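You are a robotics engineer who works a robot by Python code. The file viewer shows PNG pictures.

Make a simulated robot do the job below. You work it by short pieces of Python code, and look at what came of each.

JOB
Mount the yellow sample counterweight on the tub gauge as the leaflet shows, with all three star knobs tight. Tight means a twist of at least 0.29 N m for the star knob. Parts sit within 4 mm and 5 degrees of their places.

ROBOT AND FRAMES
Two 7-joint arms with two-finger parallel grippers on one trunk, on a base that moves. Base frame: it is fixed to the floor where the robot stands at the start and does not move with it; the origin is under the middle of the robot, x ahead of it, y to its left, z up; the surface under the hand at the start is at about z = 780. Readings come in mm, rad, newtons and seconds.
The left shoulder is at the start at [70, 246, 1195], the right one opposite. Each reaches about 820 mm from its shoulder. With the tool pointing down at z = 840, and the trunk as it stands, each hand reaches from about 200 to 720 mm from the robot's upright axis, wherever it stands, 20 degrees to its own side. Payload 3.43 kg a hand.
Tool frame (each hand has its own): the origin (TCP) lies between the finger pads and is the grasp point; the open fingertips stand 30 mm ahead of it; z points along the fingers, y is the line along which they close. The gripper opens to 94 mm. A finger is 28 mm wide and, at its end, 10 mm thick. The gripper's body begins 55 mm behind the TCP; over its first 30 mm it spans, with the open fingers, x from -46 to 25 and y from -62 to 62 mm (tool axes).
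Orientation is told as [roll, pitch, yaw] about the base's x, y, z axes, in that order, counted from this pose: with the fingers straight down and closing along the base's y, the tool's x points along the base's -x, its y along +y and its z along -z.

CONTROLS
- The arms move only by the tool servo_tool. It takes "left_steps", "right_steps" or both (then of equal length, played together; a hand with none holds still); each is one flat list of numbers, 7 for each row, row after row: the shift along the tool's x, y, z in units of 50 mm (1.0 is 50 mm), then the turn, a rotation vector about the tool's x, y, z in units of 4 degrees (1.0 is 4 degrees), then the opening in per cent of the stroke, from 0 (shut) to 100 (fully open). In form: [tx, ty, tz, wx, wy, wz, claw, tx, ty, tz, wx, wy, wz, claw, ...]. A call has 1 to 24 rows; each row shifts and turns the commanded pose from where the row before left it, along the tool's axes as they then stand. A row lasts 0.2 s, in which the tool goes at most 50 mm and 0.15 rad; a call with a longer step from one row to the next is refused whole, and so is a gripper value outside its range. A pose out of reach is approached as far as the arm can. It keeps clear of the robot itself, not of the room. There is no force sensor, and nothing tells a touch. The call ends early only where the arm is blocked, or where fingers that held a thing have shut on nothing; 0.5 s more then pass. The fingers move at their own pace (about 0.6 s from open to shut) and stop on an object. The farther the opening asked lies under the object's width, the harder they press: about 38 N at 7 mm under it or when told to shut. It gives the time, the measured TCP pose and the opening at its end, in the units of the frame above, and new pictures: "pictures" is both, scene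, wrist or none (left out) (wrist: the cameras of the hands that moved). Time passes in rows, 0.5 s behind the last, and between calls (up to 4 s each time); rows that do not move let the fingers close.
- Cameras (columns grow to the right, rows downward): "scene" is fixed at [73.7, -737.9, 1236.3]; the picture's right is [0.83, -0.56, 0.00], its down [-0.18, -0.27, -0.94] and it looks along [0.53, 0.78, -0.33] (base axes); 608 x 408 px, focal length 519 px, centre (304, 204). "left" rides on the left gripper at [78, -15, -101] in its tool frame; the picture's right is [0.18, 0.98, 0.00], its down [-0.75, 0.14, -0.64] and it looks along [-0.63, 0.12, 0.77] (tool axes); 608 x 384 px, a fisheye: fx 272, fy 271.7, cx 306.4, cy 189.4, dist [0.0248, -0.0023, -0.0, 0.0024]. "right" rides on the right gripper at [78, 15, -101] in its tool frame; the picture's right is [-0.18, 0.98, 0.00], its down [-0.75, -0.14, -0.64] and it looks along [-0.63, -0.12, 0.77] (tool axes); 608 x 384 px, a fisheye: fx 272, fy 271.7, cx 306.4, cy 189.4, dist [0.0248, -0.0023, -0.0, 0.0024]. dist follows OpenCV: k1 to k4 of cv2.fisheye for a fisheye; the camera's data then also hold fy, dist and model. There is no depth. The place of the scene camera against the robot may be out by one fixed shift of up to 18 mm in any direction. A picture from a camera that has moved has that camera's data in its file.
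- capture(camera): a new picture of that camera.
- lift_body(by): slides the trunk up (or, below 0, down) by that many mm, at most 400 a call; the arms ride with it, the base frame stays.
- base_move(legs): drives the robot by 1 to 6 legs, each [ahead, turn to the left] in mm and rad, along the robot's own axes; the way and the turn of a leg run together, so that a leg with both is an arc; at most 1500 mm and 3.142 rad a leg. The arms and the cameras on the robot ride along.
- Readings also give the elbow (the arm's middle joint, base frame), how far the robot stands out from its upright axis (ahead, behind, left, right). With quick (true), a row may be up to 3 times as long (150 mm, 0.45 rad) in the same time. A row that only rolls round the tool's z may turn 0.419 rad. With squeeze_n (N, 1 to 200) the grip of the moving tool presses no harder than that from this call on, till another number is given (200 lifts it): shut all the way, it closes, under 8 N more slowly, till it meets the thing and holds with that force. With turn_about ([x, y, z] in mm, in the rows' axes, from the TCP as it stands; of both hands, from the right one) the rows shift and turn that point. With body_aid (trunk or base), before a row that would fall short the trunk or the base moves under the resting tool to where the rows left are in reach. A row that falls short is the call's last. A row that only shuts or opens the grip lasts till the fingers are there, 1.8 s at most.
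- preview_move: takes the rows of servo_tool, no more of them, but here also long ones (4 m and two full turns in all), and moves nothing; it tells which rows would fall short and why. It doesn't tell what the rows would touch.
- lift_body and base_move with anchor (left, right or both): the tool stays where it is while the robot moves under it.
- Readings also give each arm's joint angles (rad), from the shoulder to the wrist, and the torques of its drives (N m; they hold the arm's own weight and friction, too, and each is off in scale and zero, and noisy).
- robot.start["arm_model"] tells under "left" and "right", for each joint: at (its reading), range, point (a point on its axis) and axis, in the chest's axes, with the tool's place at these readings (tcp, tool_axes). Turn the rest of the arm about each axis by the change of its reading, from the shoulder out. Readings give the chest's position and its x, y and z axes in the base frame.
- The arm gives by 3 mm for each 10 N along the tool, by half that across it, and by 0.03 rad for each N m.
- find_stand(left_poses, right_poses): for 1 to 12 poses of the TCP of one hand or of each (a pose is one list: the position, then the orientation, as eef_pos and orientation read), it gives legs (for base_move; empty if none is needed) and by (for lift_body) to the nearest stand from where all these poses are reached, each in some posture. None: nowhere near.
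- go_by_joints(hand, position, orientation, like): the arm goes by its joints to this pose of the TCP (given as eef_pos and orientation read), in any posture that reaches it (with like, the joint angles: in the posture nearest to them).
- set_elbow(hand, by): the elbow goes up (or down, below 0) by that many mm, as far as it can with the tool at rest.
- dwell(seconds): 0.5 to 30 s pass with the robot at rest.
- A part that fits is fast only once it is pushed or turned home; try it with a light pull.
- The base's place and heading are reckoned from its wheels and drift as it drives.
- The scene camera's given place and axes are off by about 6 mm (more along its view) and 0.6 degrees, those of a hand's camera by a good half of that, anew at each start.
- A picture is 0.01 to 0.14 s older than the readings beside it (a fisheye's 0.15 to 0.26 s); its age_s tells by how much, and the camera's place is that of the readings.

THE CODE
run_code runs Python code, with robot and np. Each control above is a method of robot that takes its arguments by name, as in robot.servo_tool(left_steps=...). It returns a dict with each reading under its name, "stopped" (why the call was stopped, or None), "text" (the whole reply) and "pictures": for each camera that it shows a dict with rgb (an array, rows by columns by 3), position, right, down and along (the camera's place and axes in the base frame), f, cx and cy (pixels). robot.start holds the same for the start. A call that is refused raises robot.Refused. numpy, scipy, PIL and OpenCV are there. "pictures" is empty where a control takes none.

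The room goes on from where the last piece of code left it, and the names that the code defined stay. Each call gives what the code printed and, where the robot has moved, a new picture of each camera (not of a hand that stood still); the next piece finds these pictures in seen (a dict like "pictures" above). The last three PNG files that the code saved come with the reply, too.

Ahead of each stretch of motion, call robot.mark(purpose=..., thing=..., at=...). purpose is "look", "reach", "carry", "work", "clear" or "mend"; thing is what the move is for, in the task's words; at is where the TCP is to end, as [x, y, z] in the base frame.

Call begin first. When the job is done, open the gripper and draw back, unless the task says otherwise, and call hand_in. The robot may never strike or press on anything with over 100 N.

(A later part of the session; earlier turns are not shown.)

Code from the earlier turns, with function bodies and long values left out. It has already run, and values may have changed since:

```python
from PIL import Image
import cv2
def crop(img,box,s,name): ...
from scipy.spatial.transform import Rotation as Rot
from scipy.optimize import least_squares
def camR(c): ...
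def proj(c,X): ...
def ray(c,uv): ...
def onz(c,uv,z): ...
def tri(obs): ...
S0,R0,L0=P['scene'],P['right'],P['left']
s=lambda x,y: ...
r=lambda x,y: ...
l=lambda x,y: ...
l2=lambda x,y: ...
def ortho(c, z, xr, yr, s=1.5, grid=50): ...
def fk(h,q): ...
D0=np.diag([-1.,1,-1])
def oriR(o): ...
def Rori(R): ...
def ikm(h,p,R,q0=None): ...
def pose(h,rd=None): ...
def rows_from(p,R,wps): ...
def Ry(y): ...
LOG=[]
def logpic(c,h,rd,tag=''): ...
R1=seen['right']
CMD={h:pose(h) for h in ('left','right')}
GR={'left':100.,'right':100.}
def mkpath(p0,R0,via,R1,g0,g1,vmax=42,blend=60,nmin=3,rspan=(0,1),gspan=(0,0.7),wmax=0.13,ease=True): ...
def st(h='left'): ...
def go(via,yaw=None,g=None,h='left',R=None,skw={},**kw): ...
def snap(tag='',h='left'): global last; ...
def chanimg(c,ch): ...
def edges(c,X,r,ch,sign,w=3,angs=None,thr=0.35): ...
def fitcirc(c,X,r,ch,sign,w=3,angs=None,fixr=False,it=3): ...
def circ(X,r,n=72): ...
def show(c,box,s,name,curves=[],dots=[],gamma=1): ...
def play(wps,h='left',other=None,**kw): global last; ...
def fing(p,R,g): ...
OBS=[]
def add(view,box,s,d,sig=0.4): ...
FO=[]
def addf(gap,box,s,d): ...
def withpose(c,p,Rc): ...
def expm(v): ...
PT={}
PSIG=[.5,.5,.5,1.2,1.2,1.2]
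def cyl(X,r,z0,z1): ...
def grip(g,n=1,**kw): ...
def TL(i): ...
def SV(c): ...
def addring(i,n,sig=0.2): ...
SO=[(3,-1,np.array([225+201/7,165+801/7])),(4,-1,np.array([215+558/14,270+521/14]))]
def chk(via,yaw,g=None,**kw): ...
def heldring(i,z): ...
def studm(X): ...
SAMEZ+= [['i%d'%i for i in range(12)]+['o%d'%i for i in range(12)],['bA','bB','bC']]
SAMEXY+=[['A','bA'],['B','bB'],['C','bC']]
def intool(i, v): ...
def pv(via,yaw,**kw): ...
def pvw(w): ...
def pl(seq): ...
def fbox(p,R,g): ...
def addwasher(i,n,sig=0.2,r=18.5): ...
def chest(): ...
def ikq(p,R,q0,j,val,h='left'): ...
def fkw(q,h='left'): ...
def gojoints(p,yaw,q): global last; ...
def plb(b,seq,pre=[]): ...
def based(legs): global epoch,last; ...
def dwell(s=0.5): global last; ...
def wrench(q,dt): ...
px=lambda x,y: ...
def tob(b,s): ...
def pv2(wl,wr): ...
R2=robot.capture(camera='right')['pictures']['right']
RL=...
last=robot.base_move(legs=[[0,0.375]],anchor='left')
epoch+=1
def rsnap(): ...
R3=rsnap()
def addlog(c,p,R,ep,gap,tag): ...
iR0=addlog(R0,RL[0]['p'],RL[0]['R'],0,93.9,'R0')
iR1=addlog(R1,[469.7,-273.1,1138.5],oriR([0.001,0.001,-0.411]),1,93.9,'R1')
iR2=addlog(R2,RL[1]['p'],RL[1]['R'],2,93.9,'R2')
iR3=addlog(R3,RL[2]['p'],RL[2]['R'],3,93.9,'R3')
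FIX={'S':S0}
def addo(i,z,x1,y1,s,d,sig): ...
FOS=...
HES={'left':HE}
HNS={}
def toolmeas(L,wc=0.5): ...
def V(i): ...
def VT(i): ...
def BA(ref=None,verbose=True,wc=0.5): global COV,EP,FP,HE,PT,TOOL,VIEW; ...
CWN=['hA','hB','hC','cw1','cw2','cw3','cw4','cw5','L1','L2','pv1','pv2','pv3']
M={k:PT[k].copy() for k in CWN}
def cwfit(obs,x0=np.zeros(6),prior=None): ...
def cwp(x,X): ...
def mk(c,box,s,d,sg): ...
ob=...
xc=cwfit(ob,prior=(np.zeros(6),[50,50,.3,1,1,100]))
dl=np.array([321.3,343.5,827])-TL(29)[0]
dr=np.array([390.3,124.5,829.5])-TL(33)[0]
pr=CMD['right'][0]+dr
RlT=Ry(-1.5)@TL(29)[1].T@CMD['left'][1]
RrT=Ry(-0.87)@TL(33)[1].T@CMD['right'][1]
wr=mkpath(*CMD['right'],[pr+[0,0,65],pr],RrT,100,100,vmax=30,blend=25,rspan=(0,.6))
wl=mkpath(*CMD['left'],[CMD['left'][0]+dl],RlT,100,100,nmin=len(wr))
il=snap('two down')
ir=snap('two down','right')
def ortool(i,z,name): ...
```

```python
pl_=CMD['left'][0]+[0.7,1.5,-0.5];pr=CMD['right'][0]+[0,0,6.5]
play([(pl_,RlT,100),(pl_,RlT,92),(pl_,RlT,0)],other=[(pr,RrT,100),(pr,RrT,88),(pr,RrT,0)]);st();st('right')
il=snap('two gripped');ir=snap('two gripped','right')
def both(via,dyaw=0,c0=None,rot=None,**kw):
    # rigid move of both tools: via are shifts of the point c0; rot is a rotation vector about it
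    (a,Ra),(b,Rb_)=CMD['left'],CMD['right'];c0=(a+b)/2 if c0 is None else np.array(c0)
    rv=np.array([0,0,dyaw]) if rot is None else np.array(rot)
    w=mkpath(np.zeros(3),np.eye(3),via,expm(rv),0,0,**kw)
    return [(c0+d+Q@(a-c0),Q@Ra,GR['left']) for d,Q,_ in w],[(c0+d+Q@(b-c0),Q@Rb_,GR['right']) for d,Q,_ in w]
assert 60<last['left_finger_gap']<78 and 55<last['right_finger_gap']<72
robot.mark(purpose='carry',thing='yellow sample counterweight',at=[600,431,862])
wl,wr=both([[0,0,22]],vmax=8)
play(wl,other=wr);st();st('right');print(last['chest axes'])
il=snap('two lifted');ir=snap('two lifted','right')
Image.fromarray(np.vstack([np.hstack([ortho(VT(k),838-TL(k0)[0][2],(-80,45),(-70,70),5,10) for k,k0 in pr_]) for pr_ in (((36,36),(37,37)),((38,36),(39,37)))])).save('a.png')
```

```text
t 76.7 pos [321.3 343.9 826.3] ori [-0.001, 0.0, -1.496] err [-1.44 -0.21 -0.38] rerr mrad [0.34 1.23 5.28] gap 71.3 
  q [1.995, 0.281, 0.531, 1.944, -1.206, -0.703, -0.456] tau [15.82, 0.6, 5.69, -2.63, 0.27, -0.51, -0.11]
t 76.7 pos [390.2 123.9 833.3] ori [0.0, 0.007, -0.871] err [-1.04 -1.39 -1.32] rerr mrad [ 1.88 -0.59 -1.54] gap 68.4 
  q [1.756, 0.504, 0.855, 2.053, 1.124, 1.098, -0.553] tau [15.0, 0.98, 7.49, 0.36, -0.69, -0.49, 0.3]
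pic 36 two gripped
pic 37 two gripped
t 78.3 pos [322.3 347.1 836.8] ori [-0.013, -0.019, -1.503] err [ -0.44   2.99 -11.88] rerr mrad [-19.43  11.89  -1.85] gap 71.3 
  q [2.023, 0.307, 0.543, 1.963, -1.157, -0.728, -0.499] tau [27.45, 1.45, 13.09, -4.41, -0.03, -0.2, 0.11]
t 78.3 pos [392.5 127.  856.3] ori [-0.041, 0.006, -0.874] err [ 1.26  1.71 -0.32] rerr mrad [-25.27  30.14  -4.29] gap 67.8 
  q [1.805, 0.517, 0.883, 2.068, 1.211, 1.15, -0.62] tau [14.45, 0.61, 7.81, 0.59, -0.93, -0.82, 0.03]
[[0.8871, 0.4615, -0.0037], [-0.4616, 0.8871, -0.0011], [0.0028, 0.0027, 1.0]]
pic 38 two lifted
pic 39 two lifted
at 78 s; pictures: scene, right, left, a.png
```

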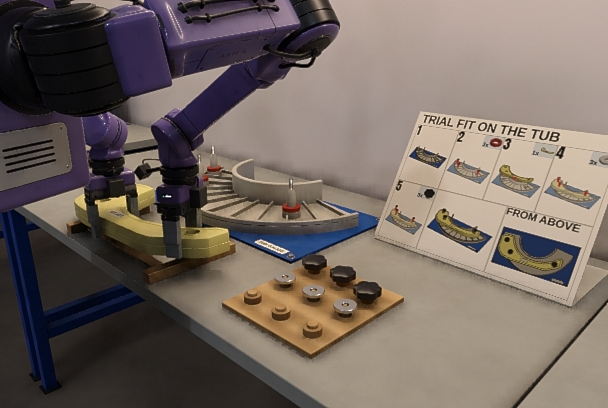

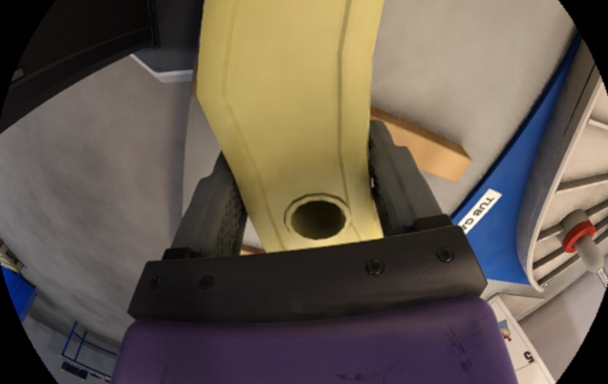

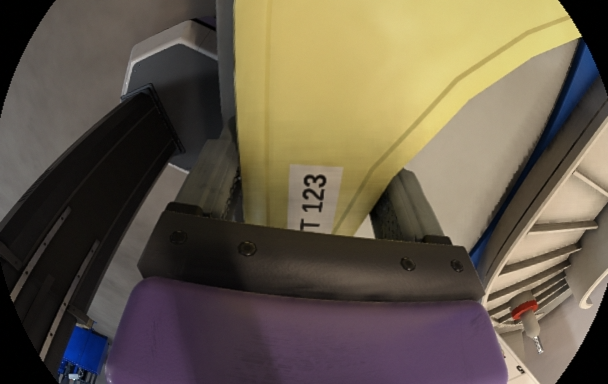

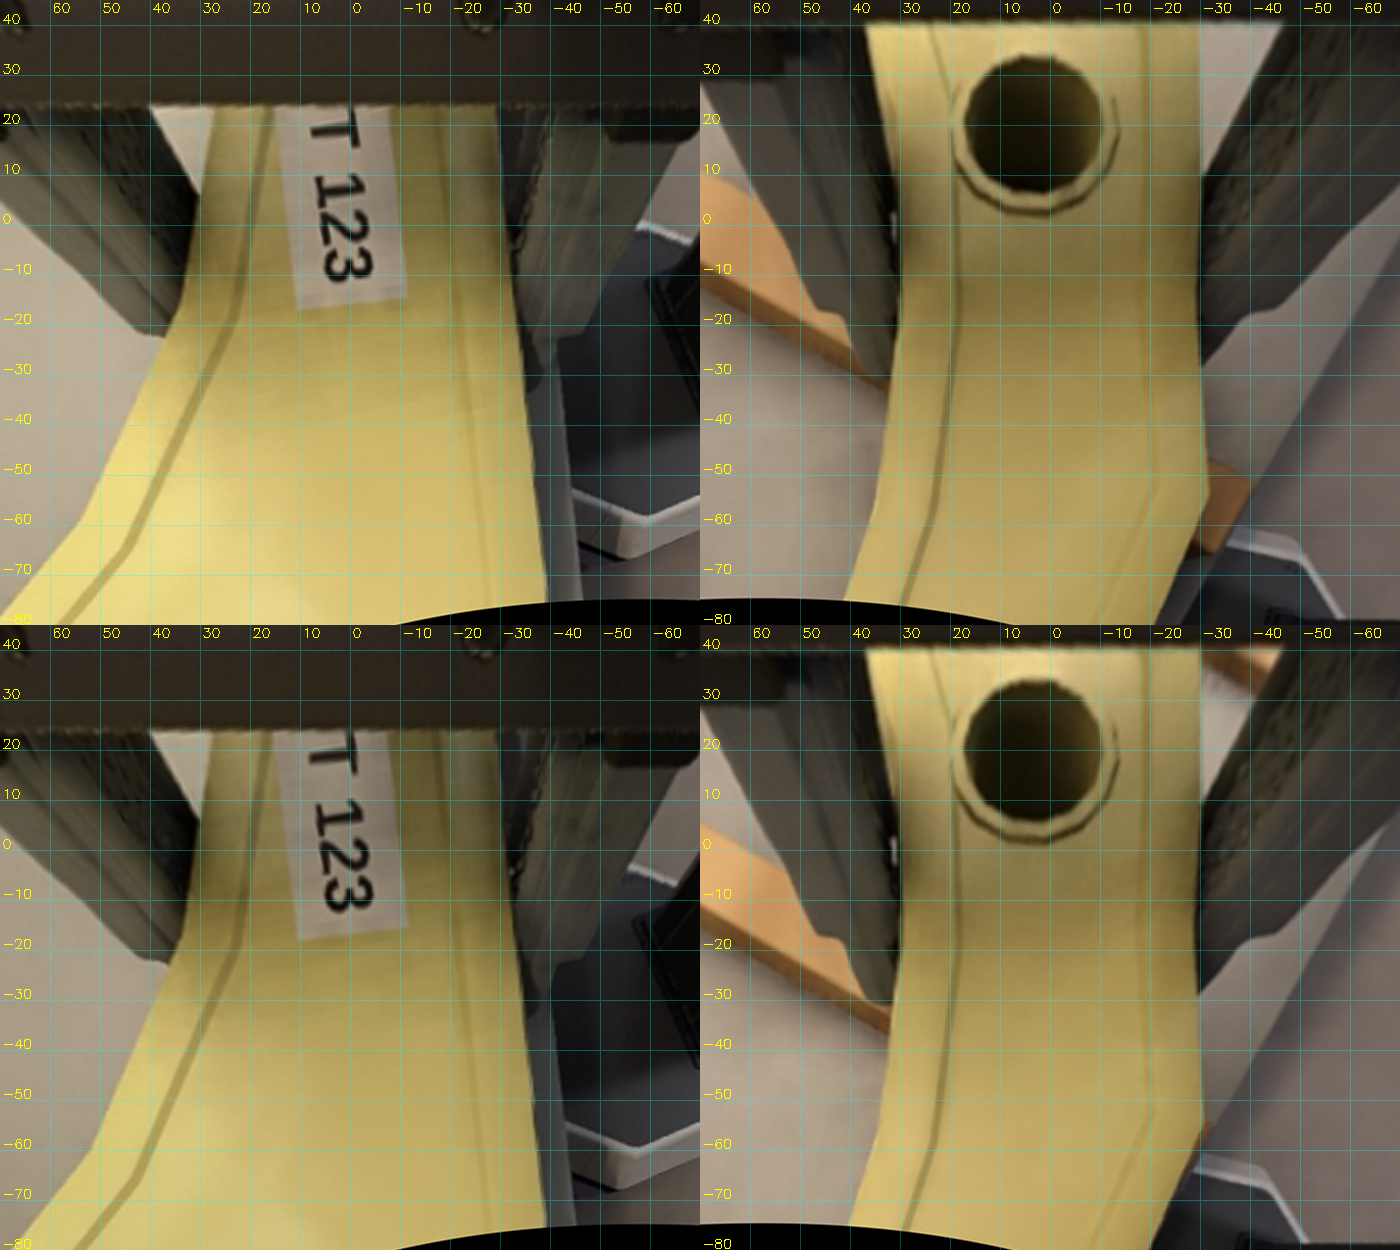

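```python
for h,k in (('left',38),('right',39)):
    c=robot.capture(camera=h)['pictures'][h];print(h,c['position']-LOG[k]['c']['position'],seen[h]['position']-LOG[k]['c']['position'])
# edge model of the counterweight's top outline for tracking
def cwobs(i,x,names=None):
    # patch tracking of counterweight marks against a reference view
    h=LOG[i]['h'];c=V(i);out=[]
    for n,(rv,xr) in REFS[h].items():
        hw=REFW.get(n,7);s=4
        def patch(cam,xx,w):
            g=np.arange(-w,w+1e-6,1/s);Y,X=np.meshgrid(g,g);Pp=M[n]+np.c_[X.ravel(),Y.ravel(),0*X.ravel()]
            uv=proj(cam,cwp(xx,Pp))-.5;im=np.log(chanimg(cam,'g')+20).astype(np.float32)
            return cv2.remap(im,uv[:,0].reshape(X.shape).astype(np.float32),uv[:,1].reshape(X.shape).astype(np.float32),cv2.INTER_LINEAR)
        hp=lambda a:cv2.GaussianBlur(a,(0,0),1.5)-cv2.GaussianBlur(a,(0,0),8)
        T_=hp(patch(rv,xr,hw+4))[4*s:-4*s,4*s:-4*s];I_=hp(patch(c,x,hw+6))
        m=cv2.matchTemplate(I_,T_,cv2.TM_CCOEFF_NORMED);_,mx,_,(u,v)=cv2.minMaxLoc(m)
        d=np.array([v/s-6,u/s-6,0]);print('  ',n,d[:2],round(mx,2),end=';')
        if mx>0.7: out.append((c,n,proj(c,cwp(x,M[n]+d))[0],1.2))
    print();return out
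def cwinv(x,X):
    c0=np.array([326,339,820.]);return c0+(np.array(X)-c0-x[:3])@expm(x[3:]/1000)
M['c7']=cwinv(xc,onz(V(33),[190+229/5,78/5],838.1)[0])
REFW={'hA':16}
REFS={'left':{n:(V(29),xc) for n in ('L1','L2','pv2')},'right':{n:(V(33),xc) for n in ('hA','c7')}}
x36=cwfit(cwobs(36,xc)+cwobs(37,xc),xc,prior=(xc,[50,50,.3,1,1,100]))
def rigid_from_tools(x0,i0,j0,i1,j1):
    # pose change from both tool positions, roll about their line from the tools' turn
    a0,b0,a1,b1=TL(i0)[0],TL(j0)[0],TL(i1)[0],TL(j1)[0]
    rv=(Rot.from_matrix(TL(i1)[1]@TL(i0)[1].T).as_rotvec()+Rot.from_matrix(TL(j1)[1]@TL(j0)[1].T).as_rotvec())/2
    A_,B_=cwinv(x0,a0),cwinv(x0,b0);ax=(a1-b1)/np.linalg.norm(a1-b1)
    return least_squares(lambda x:np.r_[cwp(x,A_)-a1,cwp(x,B_)-b1,(x[3:]-x0[3:]-1000*rv)@ax],x0).x
xg=rigid_from_tools(x36,36,37,38,39);print(xg)
x38=cwfit(cwobs(38,xg)+cwobs(39,xg),xg,prior=(xg,[2,2,1,10,20,10]))
print([cwp(x38,M[k]) for k in ('hA','hB','hC','cw3')])
```

```text
left [0. 0. 0.] [0. 0. 0.]
right [0. 0. 0.] [0. 0. 0.]
   L1 [-0.5   0.25] 0.95;   L2 [-0.5   0.25] 0.98;   pv2 [-0.5   0.25] 0.99;
   hA [0.5 0.5] 0.83;   c7 [ 2.   -0.75] 0.75;
[-4.97  4.29  0.06 -0.31 -0.14 10.68] [0.27 0.28 0.27 0.95 1.   1.9 ] res [ 0.3  0.9  0.1  0.6 -0.5  0.3  1.4  0.6 -0.8 -1.7 -0.  -0.  -0.5  0.   0.   0.1]
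[ -3.92   6.11  10.26 -59.82   8.64  11.5 ]
   L1 [0.   0.25] 0.96;   L2 [0. 0.] 0.98;   pv2 [ 0.75 -0.25] 0.99;
   hA [-1.25  1.  ] 0.82;   c7 [0.5  0.25] 0.8;
[ -3.68   6.02   9.96 -53.77   6.62   9.98] [ 0.33  0.36  0.6   3.78 11.91  2.04] res [ 0.3  0.5  0.3  0.2 -0.6 -0.2  0.4  0.3 -0.3 -0.7  0.1 -0.  -0.3  0.6 -0.1 -0.2]
[array([407.7 , 115.32, 860.59]), array([334.71, 462.39, 842.37]), array([411.26, 538.55, 837.8 ]), array([463.75, 500.66, 838.66])]
at 78 s; pictures: none, as the robot has not moved
```

```python
wl,wr=both([[0,0,45],[25,0,97]],vmax=16,blend=25)
n=len(wl);wl=[(a+[0,0,13*min(1,(k+1)/3)],R,g) for k,(a,R,g) in enumerate(wl)]
t=pv2(wl,wr);print(n,t);assert 'every' in t
play(wl,other=wr);st();st('right');print(last['chest axes'])
il=snap('two high');ir=snap('two high','right')
def track(il,ir):
    xg=rigid_from_tools(x36,36,37,il,ir);print(xg)
    x=cwfit(cwobs(il,xg)+cwobs(ir,xg),xg,prior=(xg,[2,2,1,10,20,10]))
    print([cwp(x,M[k]) for k in ('hA','hB','hC','cw3')]);return x
x40=track(il,ir)
```

```text
9 every row is in reach
t 80.7 pos [347.8 345.2 955.2] ori [-0.031, -0.011, -1.517] err [ 0.06  1.09 -3.48] rerr mrad [-12.47  30.49 -15.89] gap 71.7 
  q [2.257, 0.407, 0.682, 1.986, -0.778, -1.047, -0.623] tau [30.93, 3.77, 16.5, -10.52, -0.32, 0.56, 0.62]
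t 80.7 pos [418.5 127.  952.7] ori [-0.024, 0.009, -0.873] err [ 2.26  1.71 -0.92] rerr mrad [-12.04  19.05  -3.36] gap 67.8 
  q [2.021, 0.632, 0.963, 2.126, 1.384, 1.312, -0.822] tau [11.91, 0.13, 6.44, -0.35, -0.28, -0.4, -0.09]
[[0.8872, 0.4614, -0.0042], [-0.4614, 0.8872, -0.001], [0.0033, 0.0029, 1.0]]
pic 40 two high
pic 41 two high
[ 21.83   6.63 129.21  34.29  39.65  13.43]
   L1 [-0.25  2.5 ] 0.96;   L2 [-0.25  2.5 ] 0.98;   pv2 [-2.  1.] 0.88;
   hA [-0.75  0.5 ] 0.82;   c7 [ 0.   -0.25] 0.65;
[ 21.49   7.49 127.73  24.43  46.85  10.79] [ 0.36  0.42  0.65  4.62 12.99  2.45] res [-0.1  0.5 -1.   0.3  1.1 -0.2  0.1 -0.1 -0.2  0.4 -1.5 -1.   0.4 -0.3]
[array([433.55, 115.19, 956.89]), array([360.61, 462.55, 968.72]), array([437.08, 538.91, 967.  ]), array([489.48, 501.12, 962.78])]
at 81 s; pictures: scene, right, left
```

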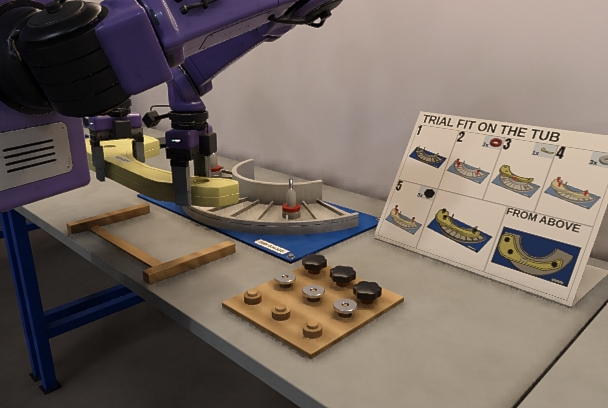

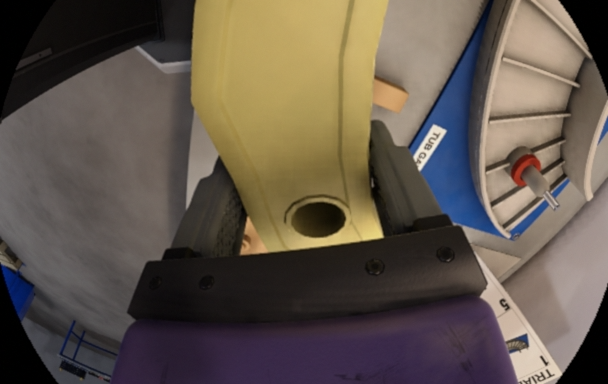

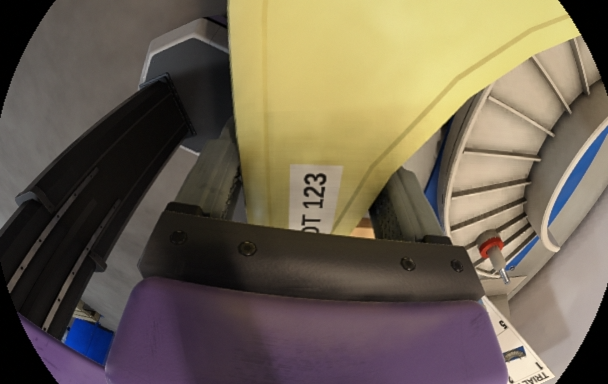

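```python
def based(legs,**kw):
    global last,epoch
    c0=np.array(last['robot x, y, heading']);P0={h:pose(h) for h in CMD}
    last=robot.base_move(legs=legs,**kw);epoch+=1
    for h in CMD: CMD[h]=pose(h)
    print(last['stopped'],last['robot x, y, heading'],last['chest position'],last['chest axes']);st();st('right')
based([[215,0]])
il=snap('two driven');ir=snap('two driven','right')
x42=track(il,ir)
```

```text
None [207.9, 141.1, 0.481] [214.1, 145.3, 1196.1] [[0.8869, 0.4619, -0.0041], [-0.4619, 0.8869, -0.0009], [0.0032, 0.0027, 1.0]]
t 83.3 pos [540.1 447.3 955.5] ori [-0.017, -0.01, -1.509] err [0. 0. 0.] rerr mrad [0. 0. 0.] gap 71.5 
  q [2.269, 0.408, 0.675, 2.004, -0.801, -1.025, -0.609] tau [29.41, 4.2, 15.8, -11.03, -0.38, 0.38, 0.65]
t 83.3 pos [611.  229.8 952.9] ori [-0.029, 0.007, -0.868] err [0. 0. 0.] rerr mrad [0. 0. 0.] gap 67.8 
  q [2.021, 0.628, 0.963, 2.122, 1.386, 1.314, -0.829] tau [12.66, -0.11, 6.27, -0.66, -0.23, -0.17, 0.06]
pic 42 two driven
pic 43 two driven
[213.16 108.48 129.32  34.9   33.87  22.27]
   L1 [0.25 2.  ] 0.95;   L2 [0. 2.] 0.98;   pv2 [-2.75 -0.75] 0.75;
   hA [-1.25  1.5 ] 0.81;   c7 [-2.  6.] 0.66;
[213.21 107.82 126.56  26.56  50.59  21.12] [ 0.37  0.42  0.66  4.67 12.95  2.49] res [-0.3  1.  -1.4  0.6  2.  -1.  -0.   0.1  0.  -0.3 -2.8 -0.8  0.8 -0.1]
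[array([627.69, 216.41, 954.86]), array([551.21, 562.96, 967.78]), array([626.88, 640.12, 965.96]), array([679.65, 602.88, 961.46])]
at 83 s; pictures: scene, right, left
```

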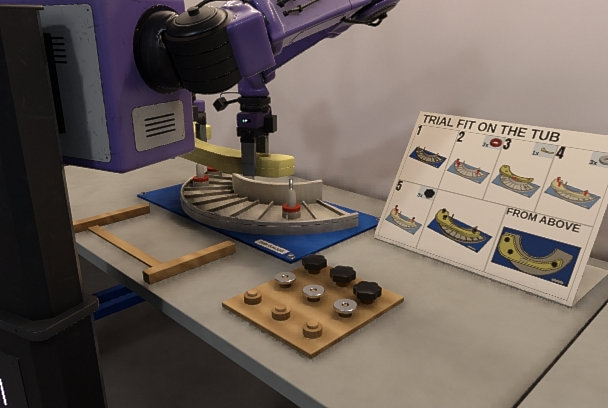

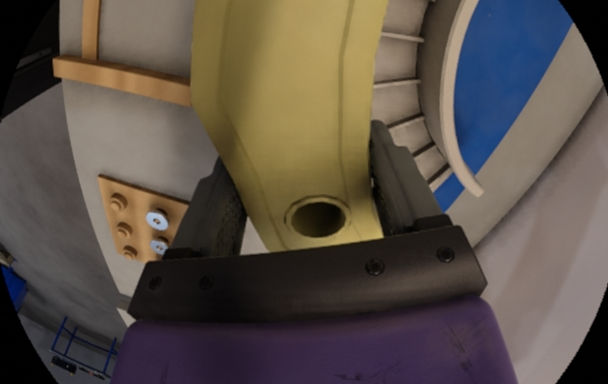

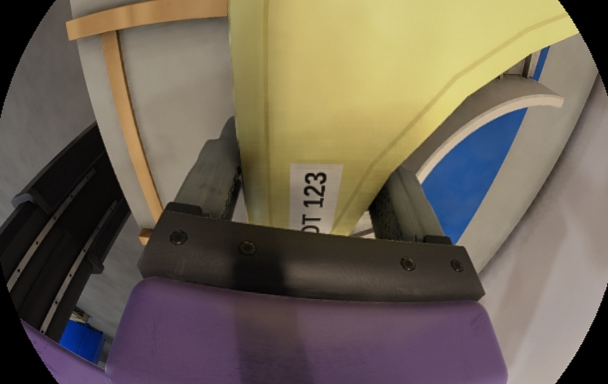

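```python
CMD['left']=(CMD['left'][0]+[0,-1,3.5],expm([0,0,0.001])@RlT);CMD['right']=(CMD['right'][0]+[-2,-1.7,1],expm([0,0,0.001])@RrT)
S42=seen['scene']
im=lambda n:np.array(Image.open(n))
show(V(43),(360,10,510,210),5,'t1.png',curves=[[PT[k]] for k in ('i2','i3','i4','wall')])
show(V(43),(80,160,200,280),5,'t2.png',curves=[[PT[k]] for k in ('t1','w1','w2')])
Image.fromarray(np.hstack([im('t1.png'),np.pad(im('t2.png'),((0,400),(0,0),(0,0)))])).save('a.png')
show(V(42),(470,30,590,130),6,'t1.png',curves=[[PT[k]] for k in ('i10',)])
show(V(8),(110,80,230,180),6,'t2.png')
Image.fromarray(np.hstack([im('t1.png'),im('t2.png')])).save('b.png')
show(SV(S42),(170,100,330,230),8,'c.png',curves=[[cwp(x42,M[k])] for k in ('hA','hB','hC','cw1','cw2','cw3','c7')]+[[PT[k]] for k in 'ABC'])
```

```text
at 83 s; pictures: t2.png, b.png, c.png
```

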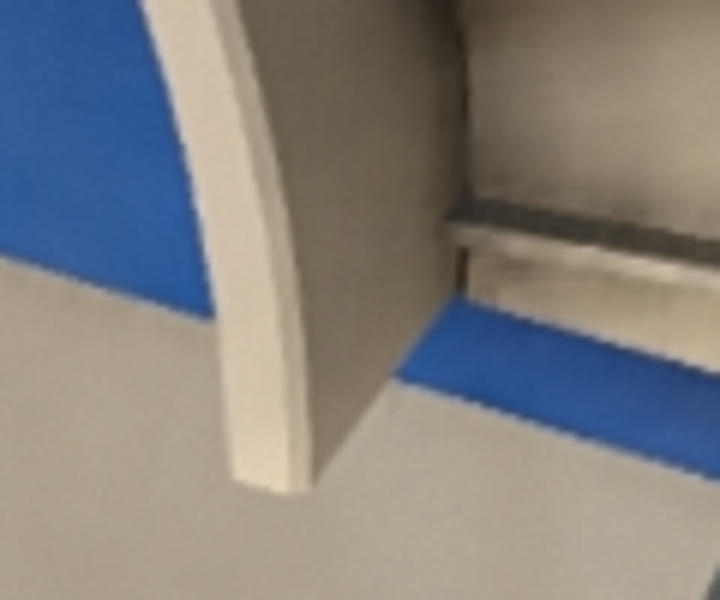

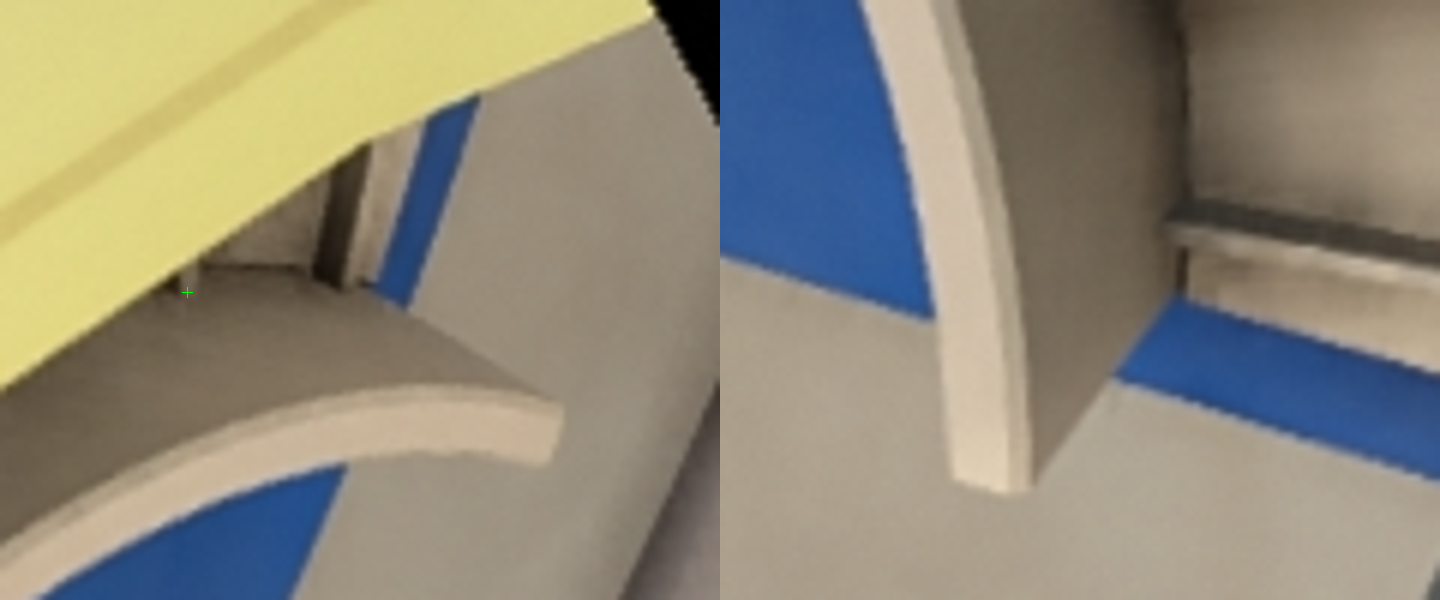

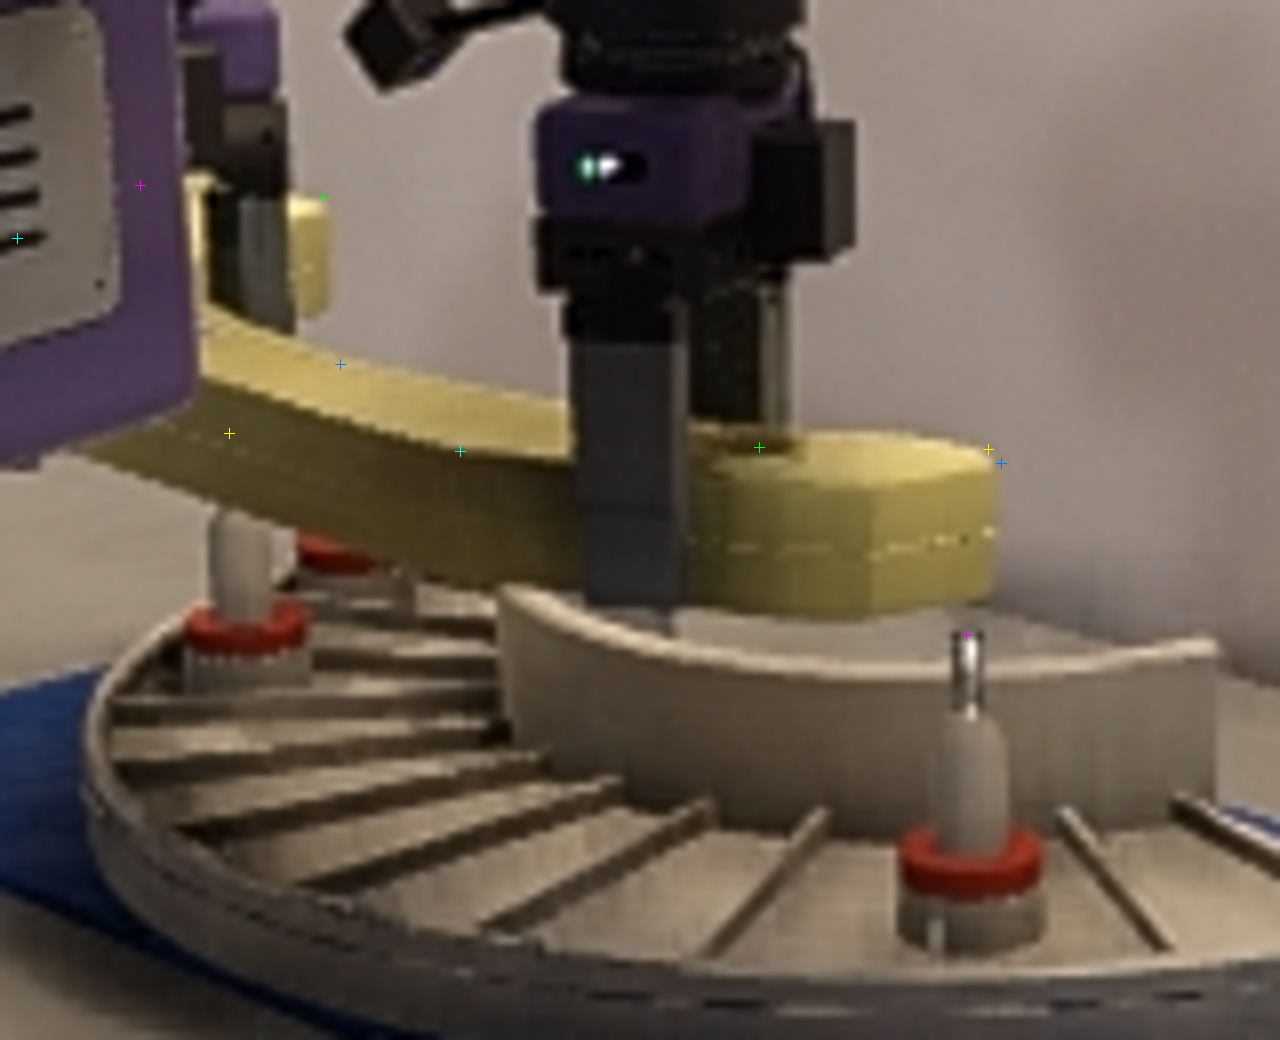

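View /workdir/runs/start0/a.png

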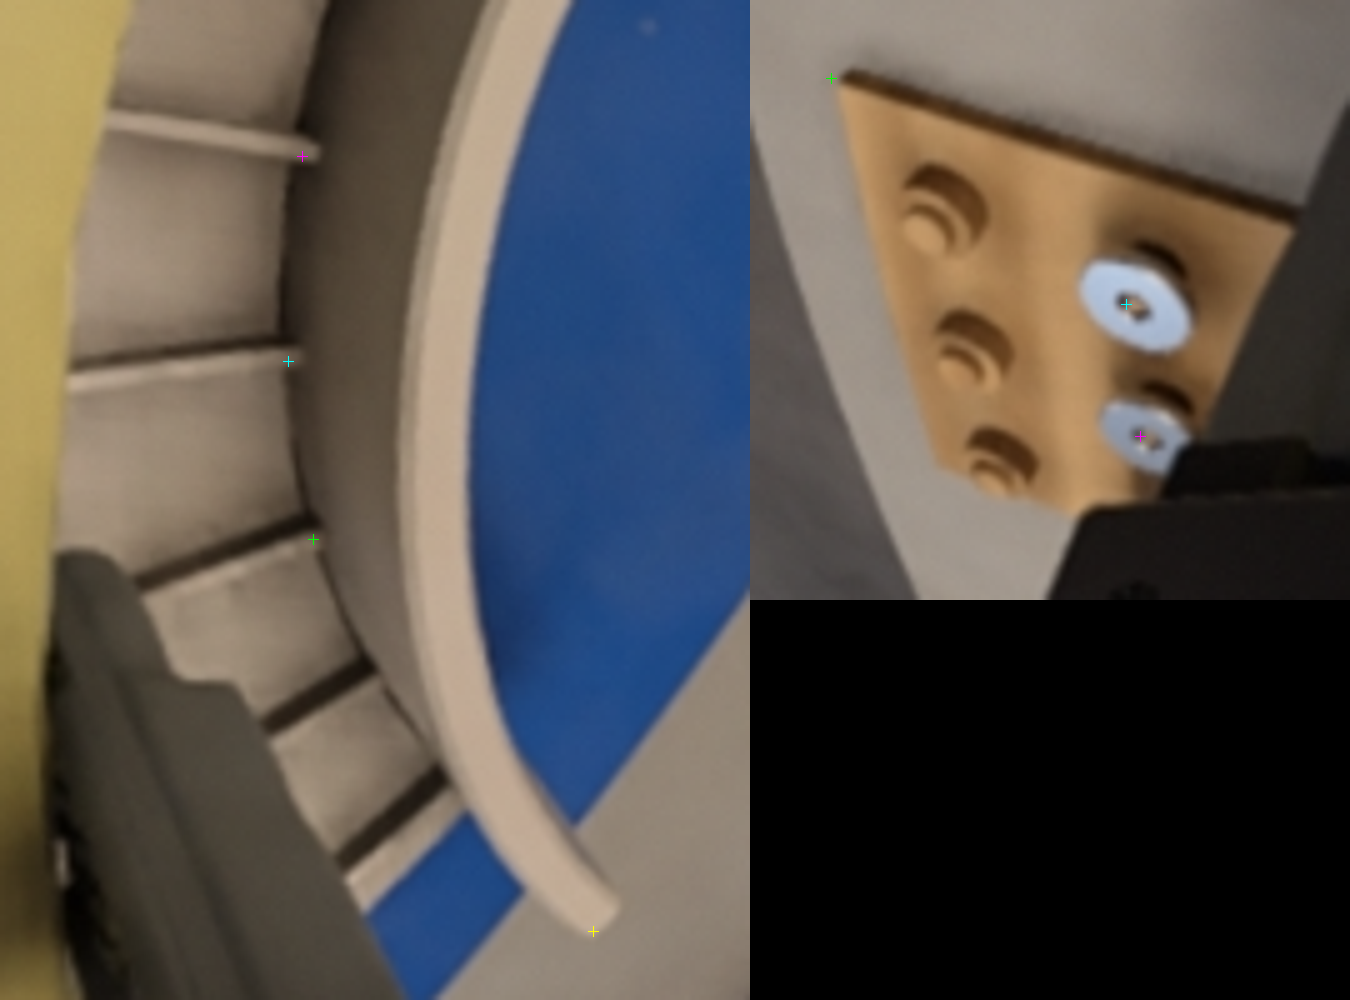

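```python
M['c6']=cwinv(xc,onz(REFS['right']['hA'][0],[190+465/5,719/5],838.1)[0])
GA,GB=cwinv(x36,TL(36)[0]),cwinv(x36,TL(37)[0])
add(43,(360,10),5,dict(i4=(319,152),i3=(302,355),i2=(323,533),wall=(604,925,.8)),0.5)
add(43,(80-150,160),5,dict(t1=(836,82),w1=(1134,307),w2=(1148,438)),0.4)
add(42,(470,30),6,dict(wall2=(548,467),i10=(189,293)),0.5)
add(8,(110,80),6,dict(wall2=(232,478)));add(7,(130,0),5,dict(wall2=(221,737)));add(21,(300,90),5,dict(wall2=(1102,648)),0.6)
BA(verbose=['A','B','C','wall2'])
print(TL(42)[0],TL(43)[0])
def holeobs(i,x,n='hA'):
    X,r_,E,e=fitcirc(V(i),cwp(x,M[n]),13.5,'g',1,w=2.2);print('hole',X,round(r_,2),round(e,2));return [(V(i),n,proj(V(i),X)[0],0.7)]
REFS['right']={};REFS['left'].pop('pv2')
def gripfit(il,ir,x0,extra=[]):
    ob=cwobs(il,x0)+holeobs(ir,x0)+extra
    def f(x):
        r=np.concatenate([(proj(c,cwp(x,M[n]))[0]-uv)/sg for c,n,uv,sg in ob])
        return np.r_[r,(cwp(x,GA)-TL(il)[0])/[2,2,1.5],(cwp(x,GB)-TL(ir)[0])/[1.5,1.5,1],(x[4]-x0[4])/30]
    o=least_squares(f,x0);x=o.x;print(x,np.sqrt(np.diag(np.linalg.pinv(o.jac.T@o.jac))),'res',o.fun.round(1))
    for k in 'ABC': print(k,'bottom-stud',cwp(x,M['h'+k]-[0,0,39.5])-PT[k],'top-stud',cwp(x,M['h'+k])-PT[k])
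    return x
x42=gripfit(42,43,x42,mk(SV(S42),(170,100),8,dict(cw3=(327,203),cw2=(997,459),c6=(872,487),c7=(465,452)),0.5))
show(V(42),(220,0,608,250),3.5,'a.png',curves=[[cwp(x42,M[k])] for k in ('L1','L2','pv1','pv2','pv3')])
```

```text
chi2 301.7 n 430 HE [  78.45  -16.73 -104.29] [-0.51  8.56 -0.19 -0.33  0.58  0.44] R [ 78.58  15.4  -98.34] [-3.92  2.91 -0.08] EP {0: array([ 0.7 , -1.27, -8.6 ]), 1: array([  0.12,   0.16, -14.86]), 2: array([ 3.44, -0.73, -2.16]), 3: array([ 2.4 , -1.4 ,  4.18])}
0 [ 0.35 -0.12  0.84  0.18 -1.01  0.04] rms 0.45 [('i9', [-0.3, 1.9])]
33 [-0.15 -0.38  0.37 -0.38 -0.08 -0.3 ] rms 0.3 []
42 [-0.03  0.45 -0.09  0.24  0.13  0.5 ] rms 0.23 []
43 [ 0.03 -0.43 -0.04 -0.09 -0.4  -0.32] rms 0.22 []
A [684.43 198.86 896.21] [0.65 0.65 0.56]
B [614.03 547.89 896.22] [0.82 0.62 0.57]
C [690.94 623.17 896.17] [0.93 0.62 0.58]
wall2 [774.73 532.6  861.57] [1.73 0.65 1.65]
[539.74 447.72 955.63] [611.34 229.51 952.88]
   L1 [0.25 1.  ] 0.95;   L2 [0. 1.] 0.98;
hole [627.88 214.87 954.86] 13.5 0.37
[213.43 108.17 126.28  19.1   49.96  17.01] [0.34 0.4  0.65 2.69 7.32 1.72] res [-0.1  0.3  0.1  0.5  0.3 -0.5  0.1 -0.3  0.   0.2  1.7 -1.1 -2.6 -0.8 -0.   0.4 -2.  -0.1 -1.1 -0.6 -0. ]
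A bottom-stud [-59.42  18.35  20.73] top-stud [-57.44  17.61  60.17]
B bottom-stud [-64.13  16.27  30.97] top-stud [-62.15  15.53  70.41]
C bottom-stud [-65.07  17.83  28.66] top-stud [-63.09  17.09  68.11]
at 83 s; pictures: a.png
```

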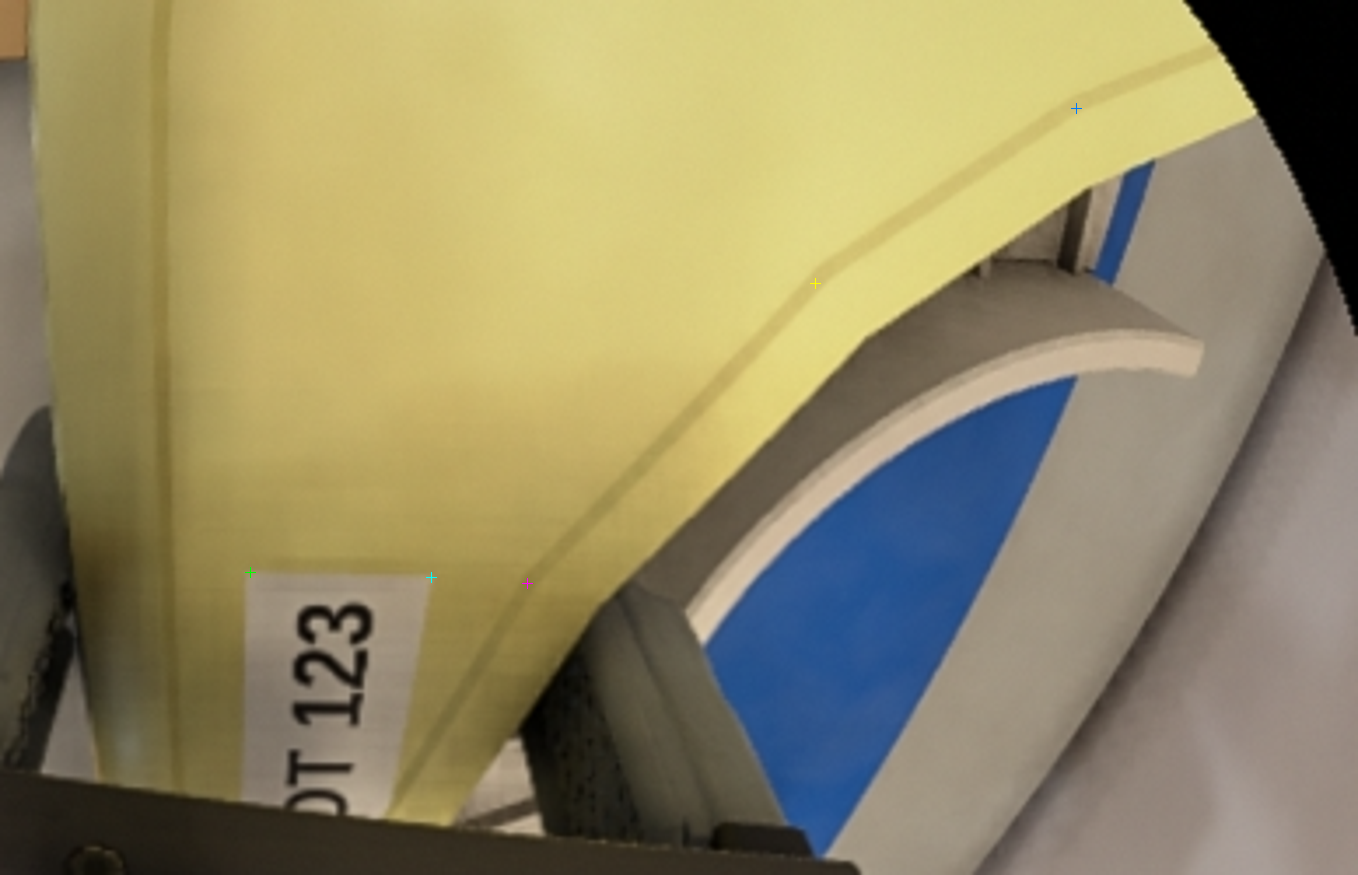

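```python
def cwtarget(dz):
    f=lambda x:np.concatenate([cwp(np.r_[x[:3],0,0,x[3]],M['h'+k]-[0,0,39.5])-PT[k]-[0,0,dz] for k in 'ABC'])
    x=least_squares(f,[270,90,100,0]).x;return np.r_[x[:3],0,0,x[3]]
def cwmove(x,xt,via=[],**kw):
    rv=Rot.from_matrix(expm(xt[3:]/1000)@expm(x[3:]/1000).T).as_rotvec()
    return both(via+[xt[:3]-x[:3]],c0=np.array([326,339,820.])+x[:3],rot=rv,**kw)
xt=cwtarget(9);print(xt);d=xt[:3]-x42[:3]
wl,wr=cwmove(x42,xt,via=[d*[.75,.75,.35]],vmax=16,blend=15)
t=pv2(wl,wr);print(len(wl),t);assert 'every' in t
play(wl,other=wr);st();st('right')
il=snap('over studs');ir=snap('over studs','right')
S44=robot.capture(camera='scene')['pictures']['scene']
xg=least_squares(lambda x:np.r_[cwp(x,GA)-TL(il)[0],cwp(x,GB)-TL(ir)[0],x[4]],xt).x
x44=gripfit(il,ir,xg)
def stack(names,out,ax=1):
    ims=[im(n) for n in names];H=max(a.shape[1-ax] for a in ims)
    Image.fromarray(np.concatenate([np.pad(a,((0,H-a.shape[0]),(0,0),(0,0)) if ax else ((0,0),(0,H-a.shape[1]),(0,0))) for a in ims],ax)).save(out)
show(V(ir),(350,10,500,230),5,'t1.bmp',curves=[[PT[k]] for k in ('i2','i3','i4','wall')])
show(V(ir),(30,60,200,280),5,'t2.bmp',curves=[[PT[k]] for k in ('t1','w1','w2','la','lb','lc','ld','bt1','bt2')])
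stack(['t1.bmp','t2.bmp'],'a.png')
show(V(il),(400,20,590,240),5,'t1.bmp',curves=[[PT[k]] for k in ('i10','wall2')])
show(V(il),(130,0,260,220),5,'t2.bmp',curves=[[PT[k]] for k in ('o8','o6','o5')])
stack(['t1.bmp','t2.bmp'],'b.png')
show(SV(S44),(170,100,330,230),8,'c.png',curves=[[cwp(x44,M[k])] for k in ('hA','hB','hC','cw2','cw3','c6','c7')])
```

```text
[274.82  91.98 105.92   0.     0.     2.73]
7 every row is in reach
t 85.1 pos [599.7 431.1 933. ] ori [0.016, -0.034, -1.521] err [-1.15  0.74 -5.67] rerr mrad [-13.14  32.23  -6.81] gap 71.8 
  q [2.121, 0.286, 0.733, 1.777, -0.773, -1.002, -0.67] tau [33.18, 3.99, 17.42, -10.1, -0.34, 0.68, 0.2]
t 85.1 pos [668.7 212.  937.9] ori [-0.025, -0.035, -0.878] err [ 2.01  0.83 -3.2 ] rerr mrad [-27.14  41.8    3.33] gap 67.8 
  q [2.019, 0.663, 0.89, 2.009, 1.374, 1.323, -0.972] tau [13.67, 0.1, 7.09, -1.02, -0.59, -0.65, 0.04]
pic 44 over studs
pic 45 over studs
   L1 [0.   2.75] 0.95;   L2 [-0.25  2.75] 0.98;
hole [683.86 199.59 942.85] 13.56 0.21
[272.87  92.84 105.64   3.83  -1.3    6.97] [ 0.55  0.7   0.9   9.08 25.03  1.94] res [ 0.2  0.2 -0.3  0.4  0.2 -0.3 -0.   1.1 -1.2 -0.5 -0.2  0.7 -0. ]
A bottom-stud [-1.01  1.78  7.93] top-stud [-1.06  1.63 47.43]
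B bottom-stud [-2.5   0.53  9.16] top-stud [-2.55  0.38 48.66]
C bottom-stud [-2.61  1.3   9.62] top-stud [-2.66  1.15 49.12]
at 85 s; pictures: scene, right, left, a.png, b.png, c.png
```

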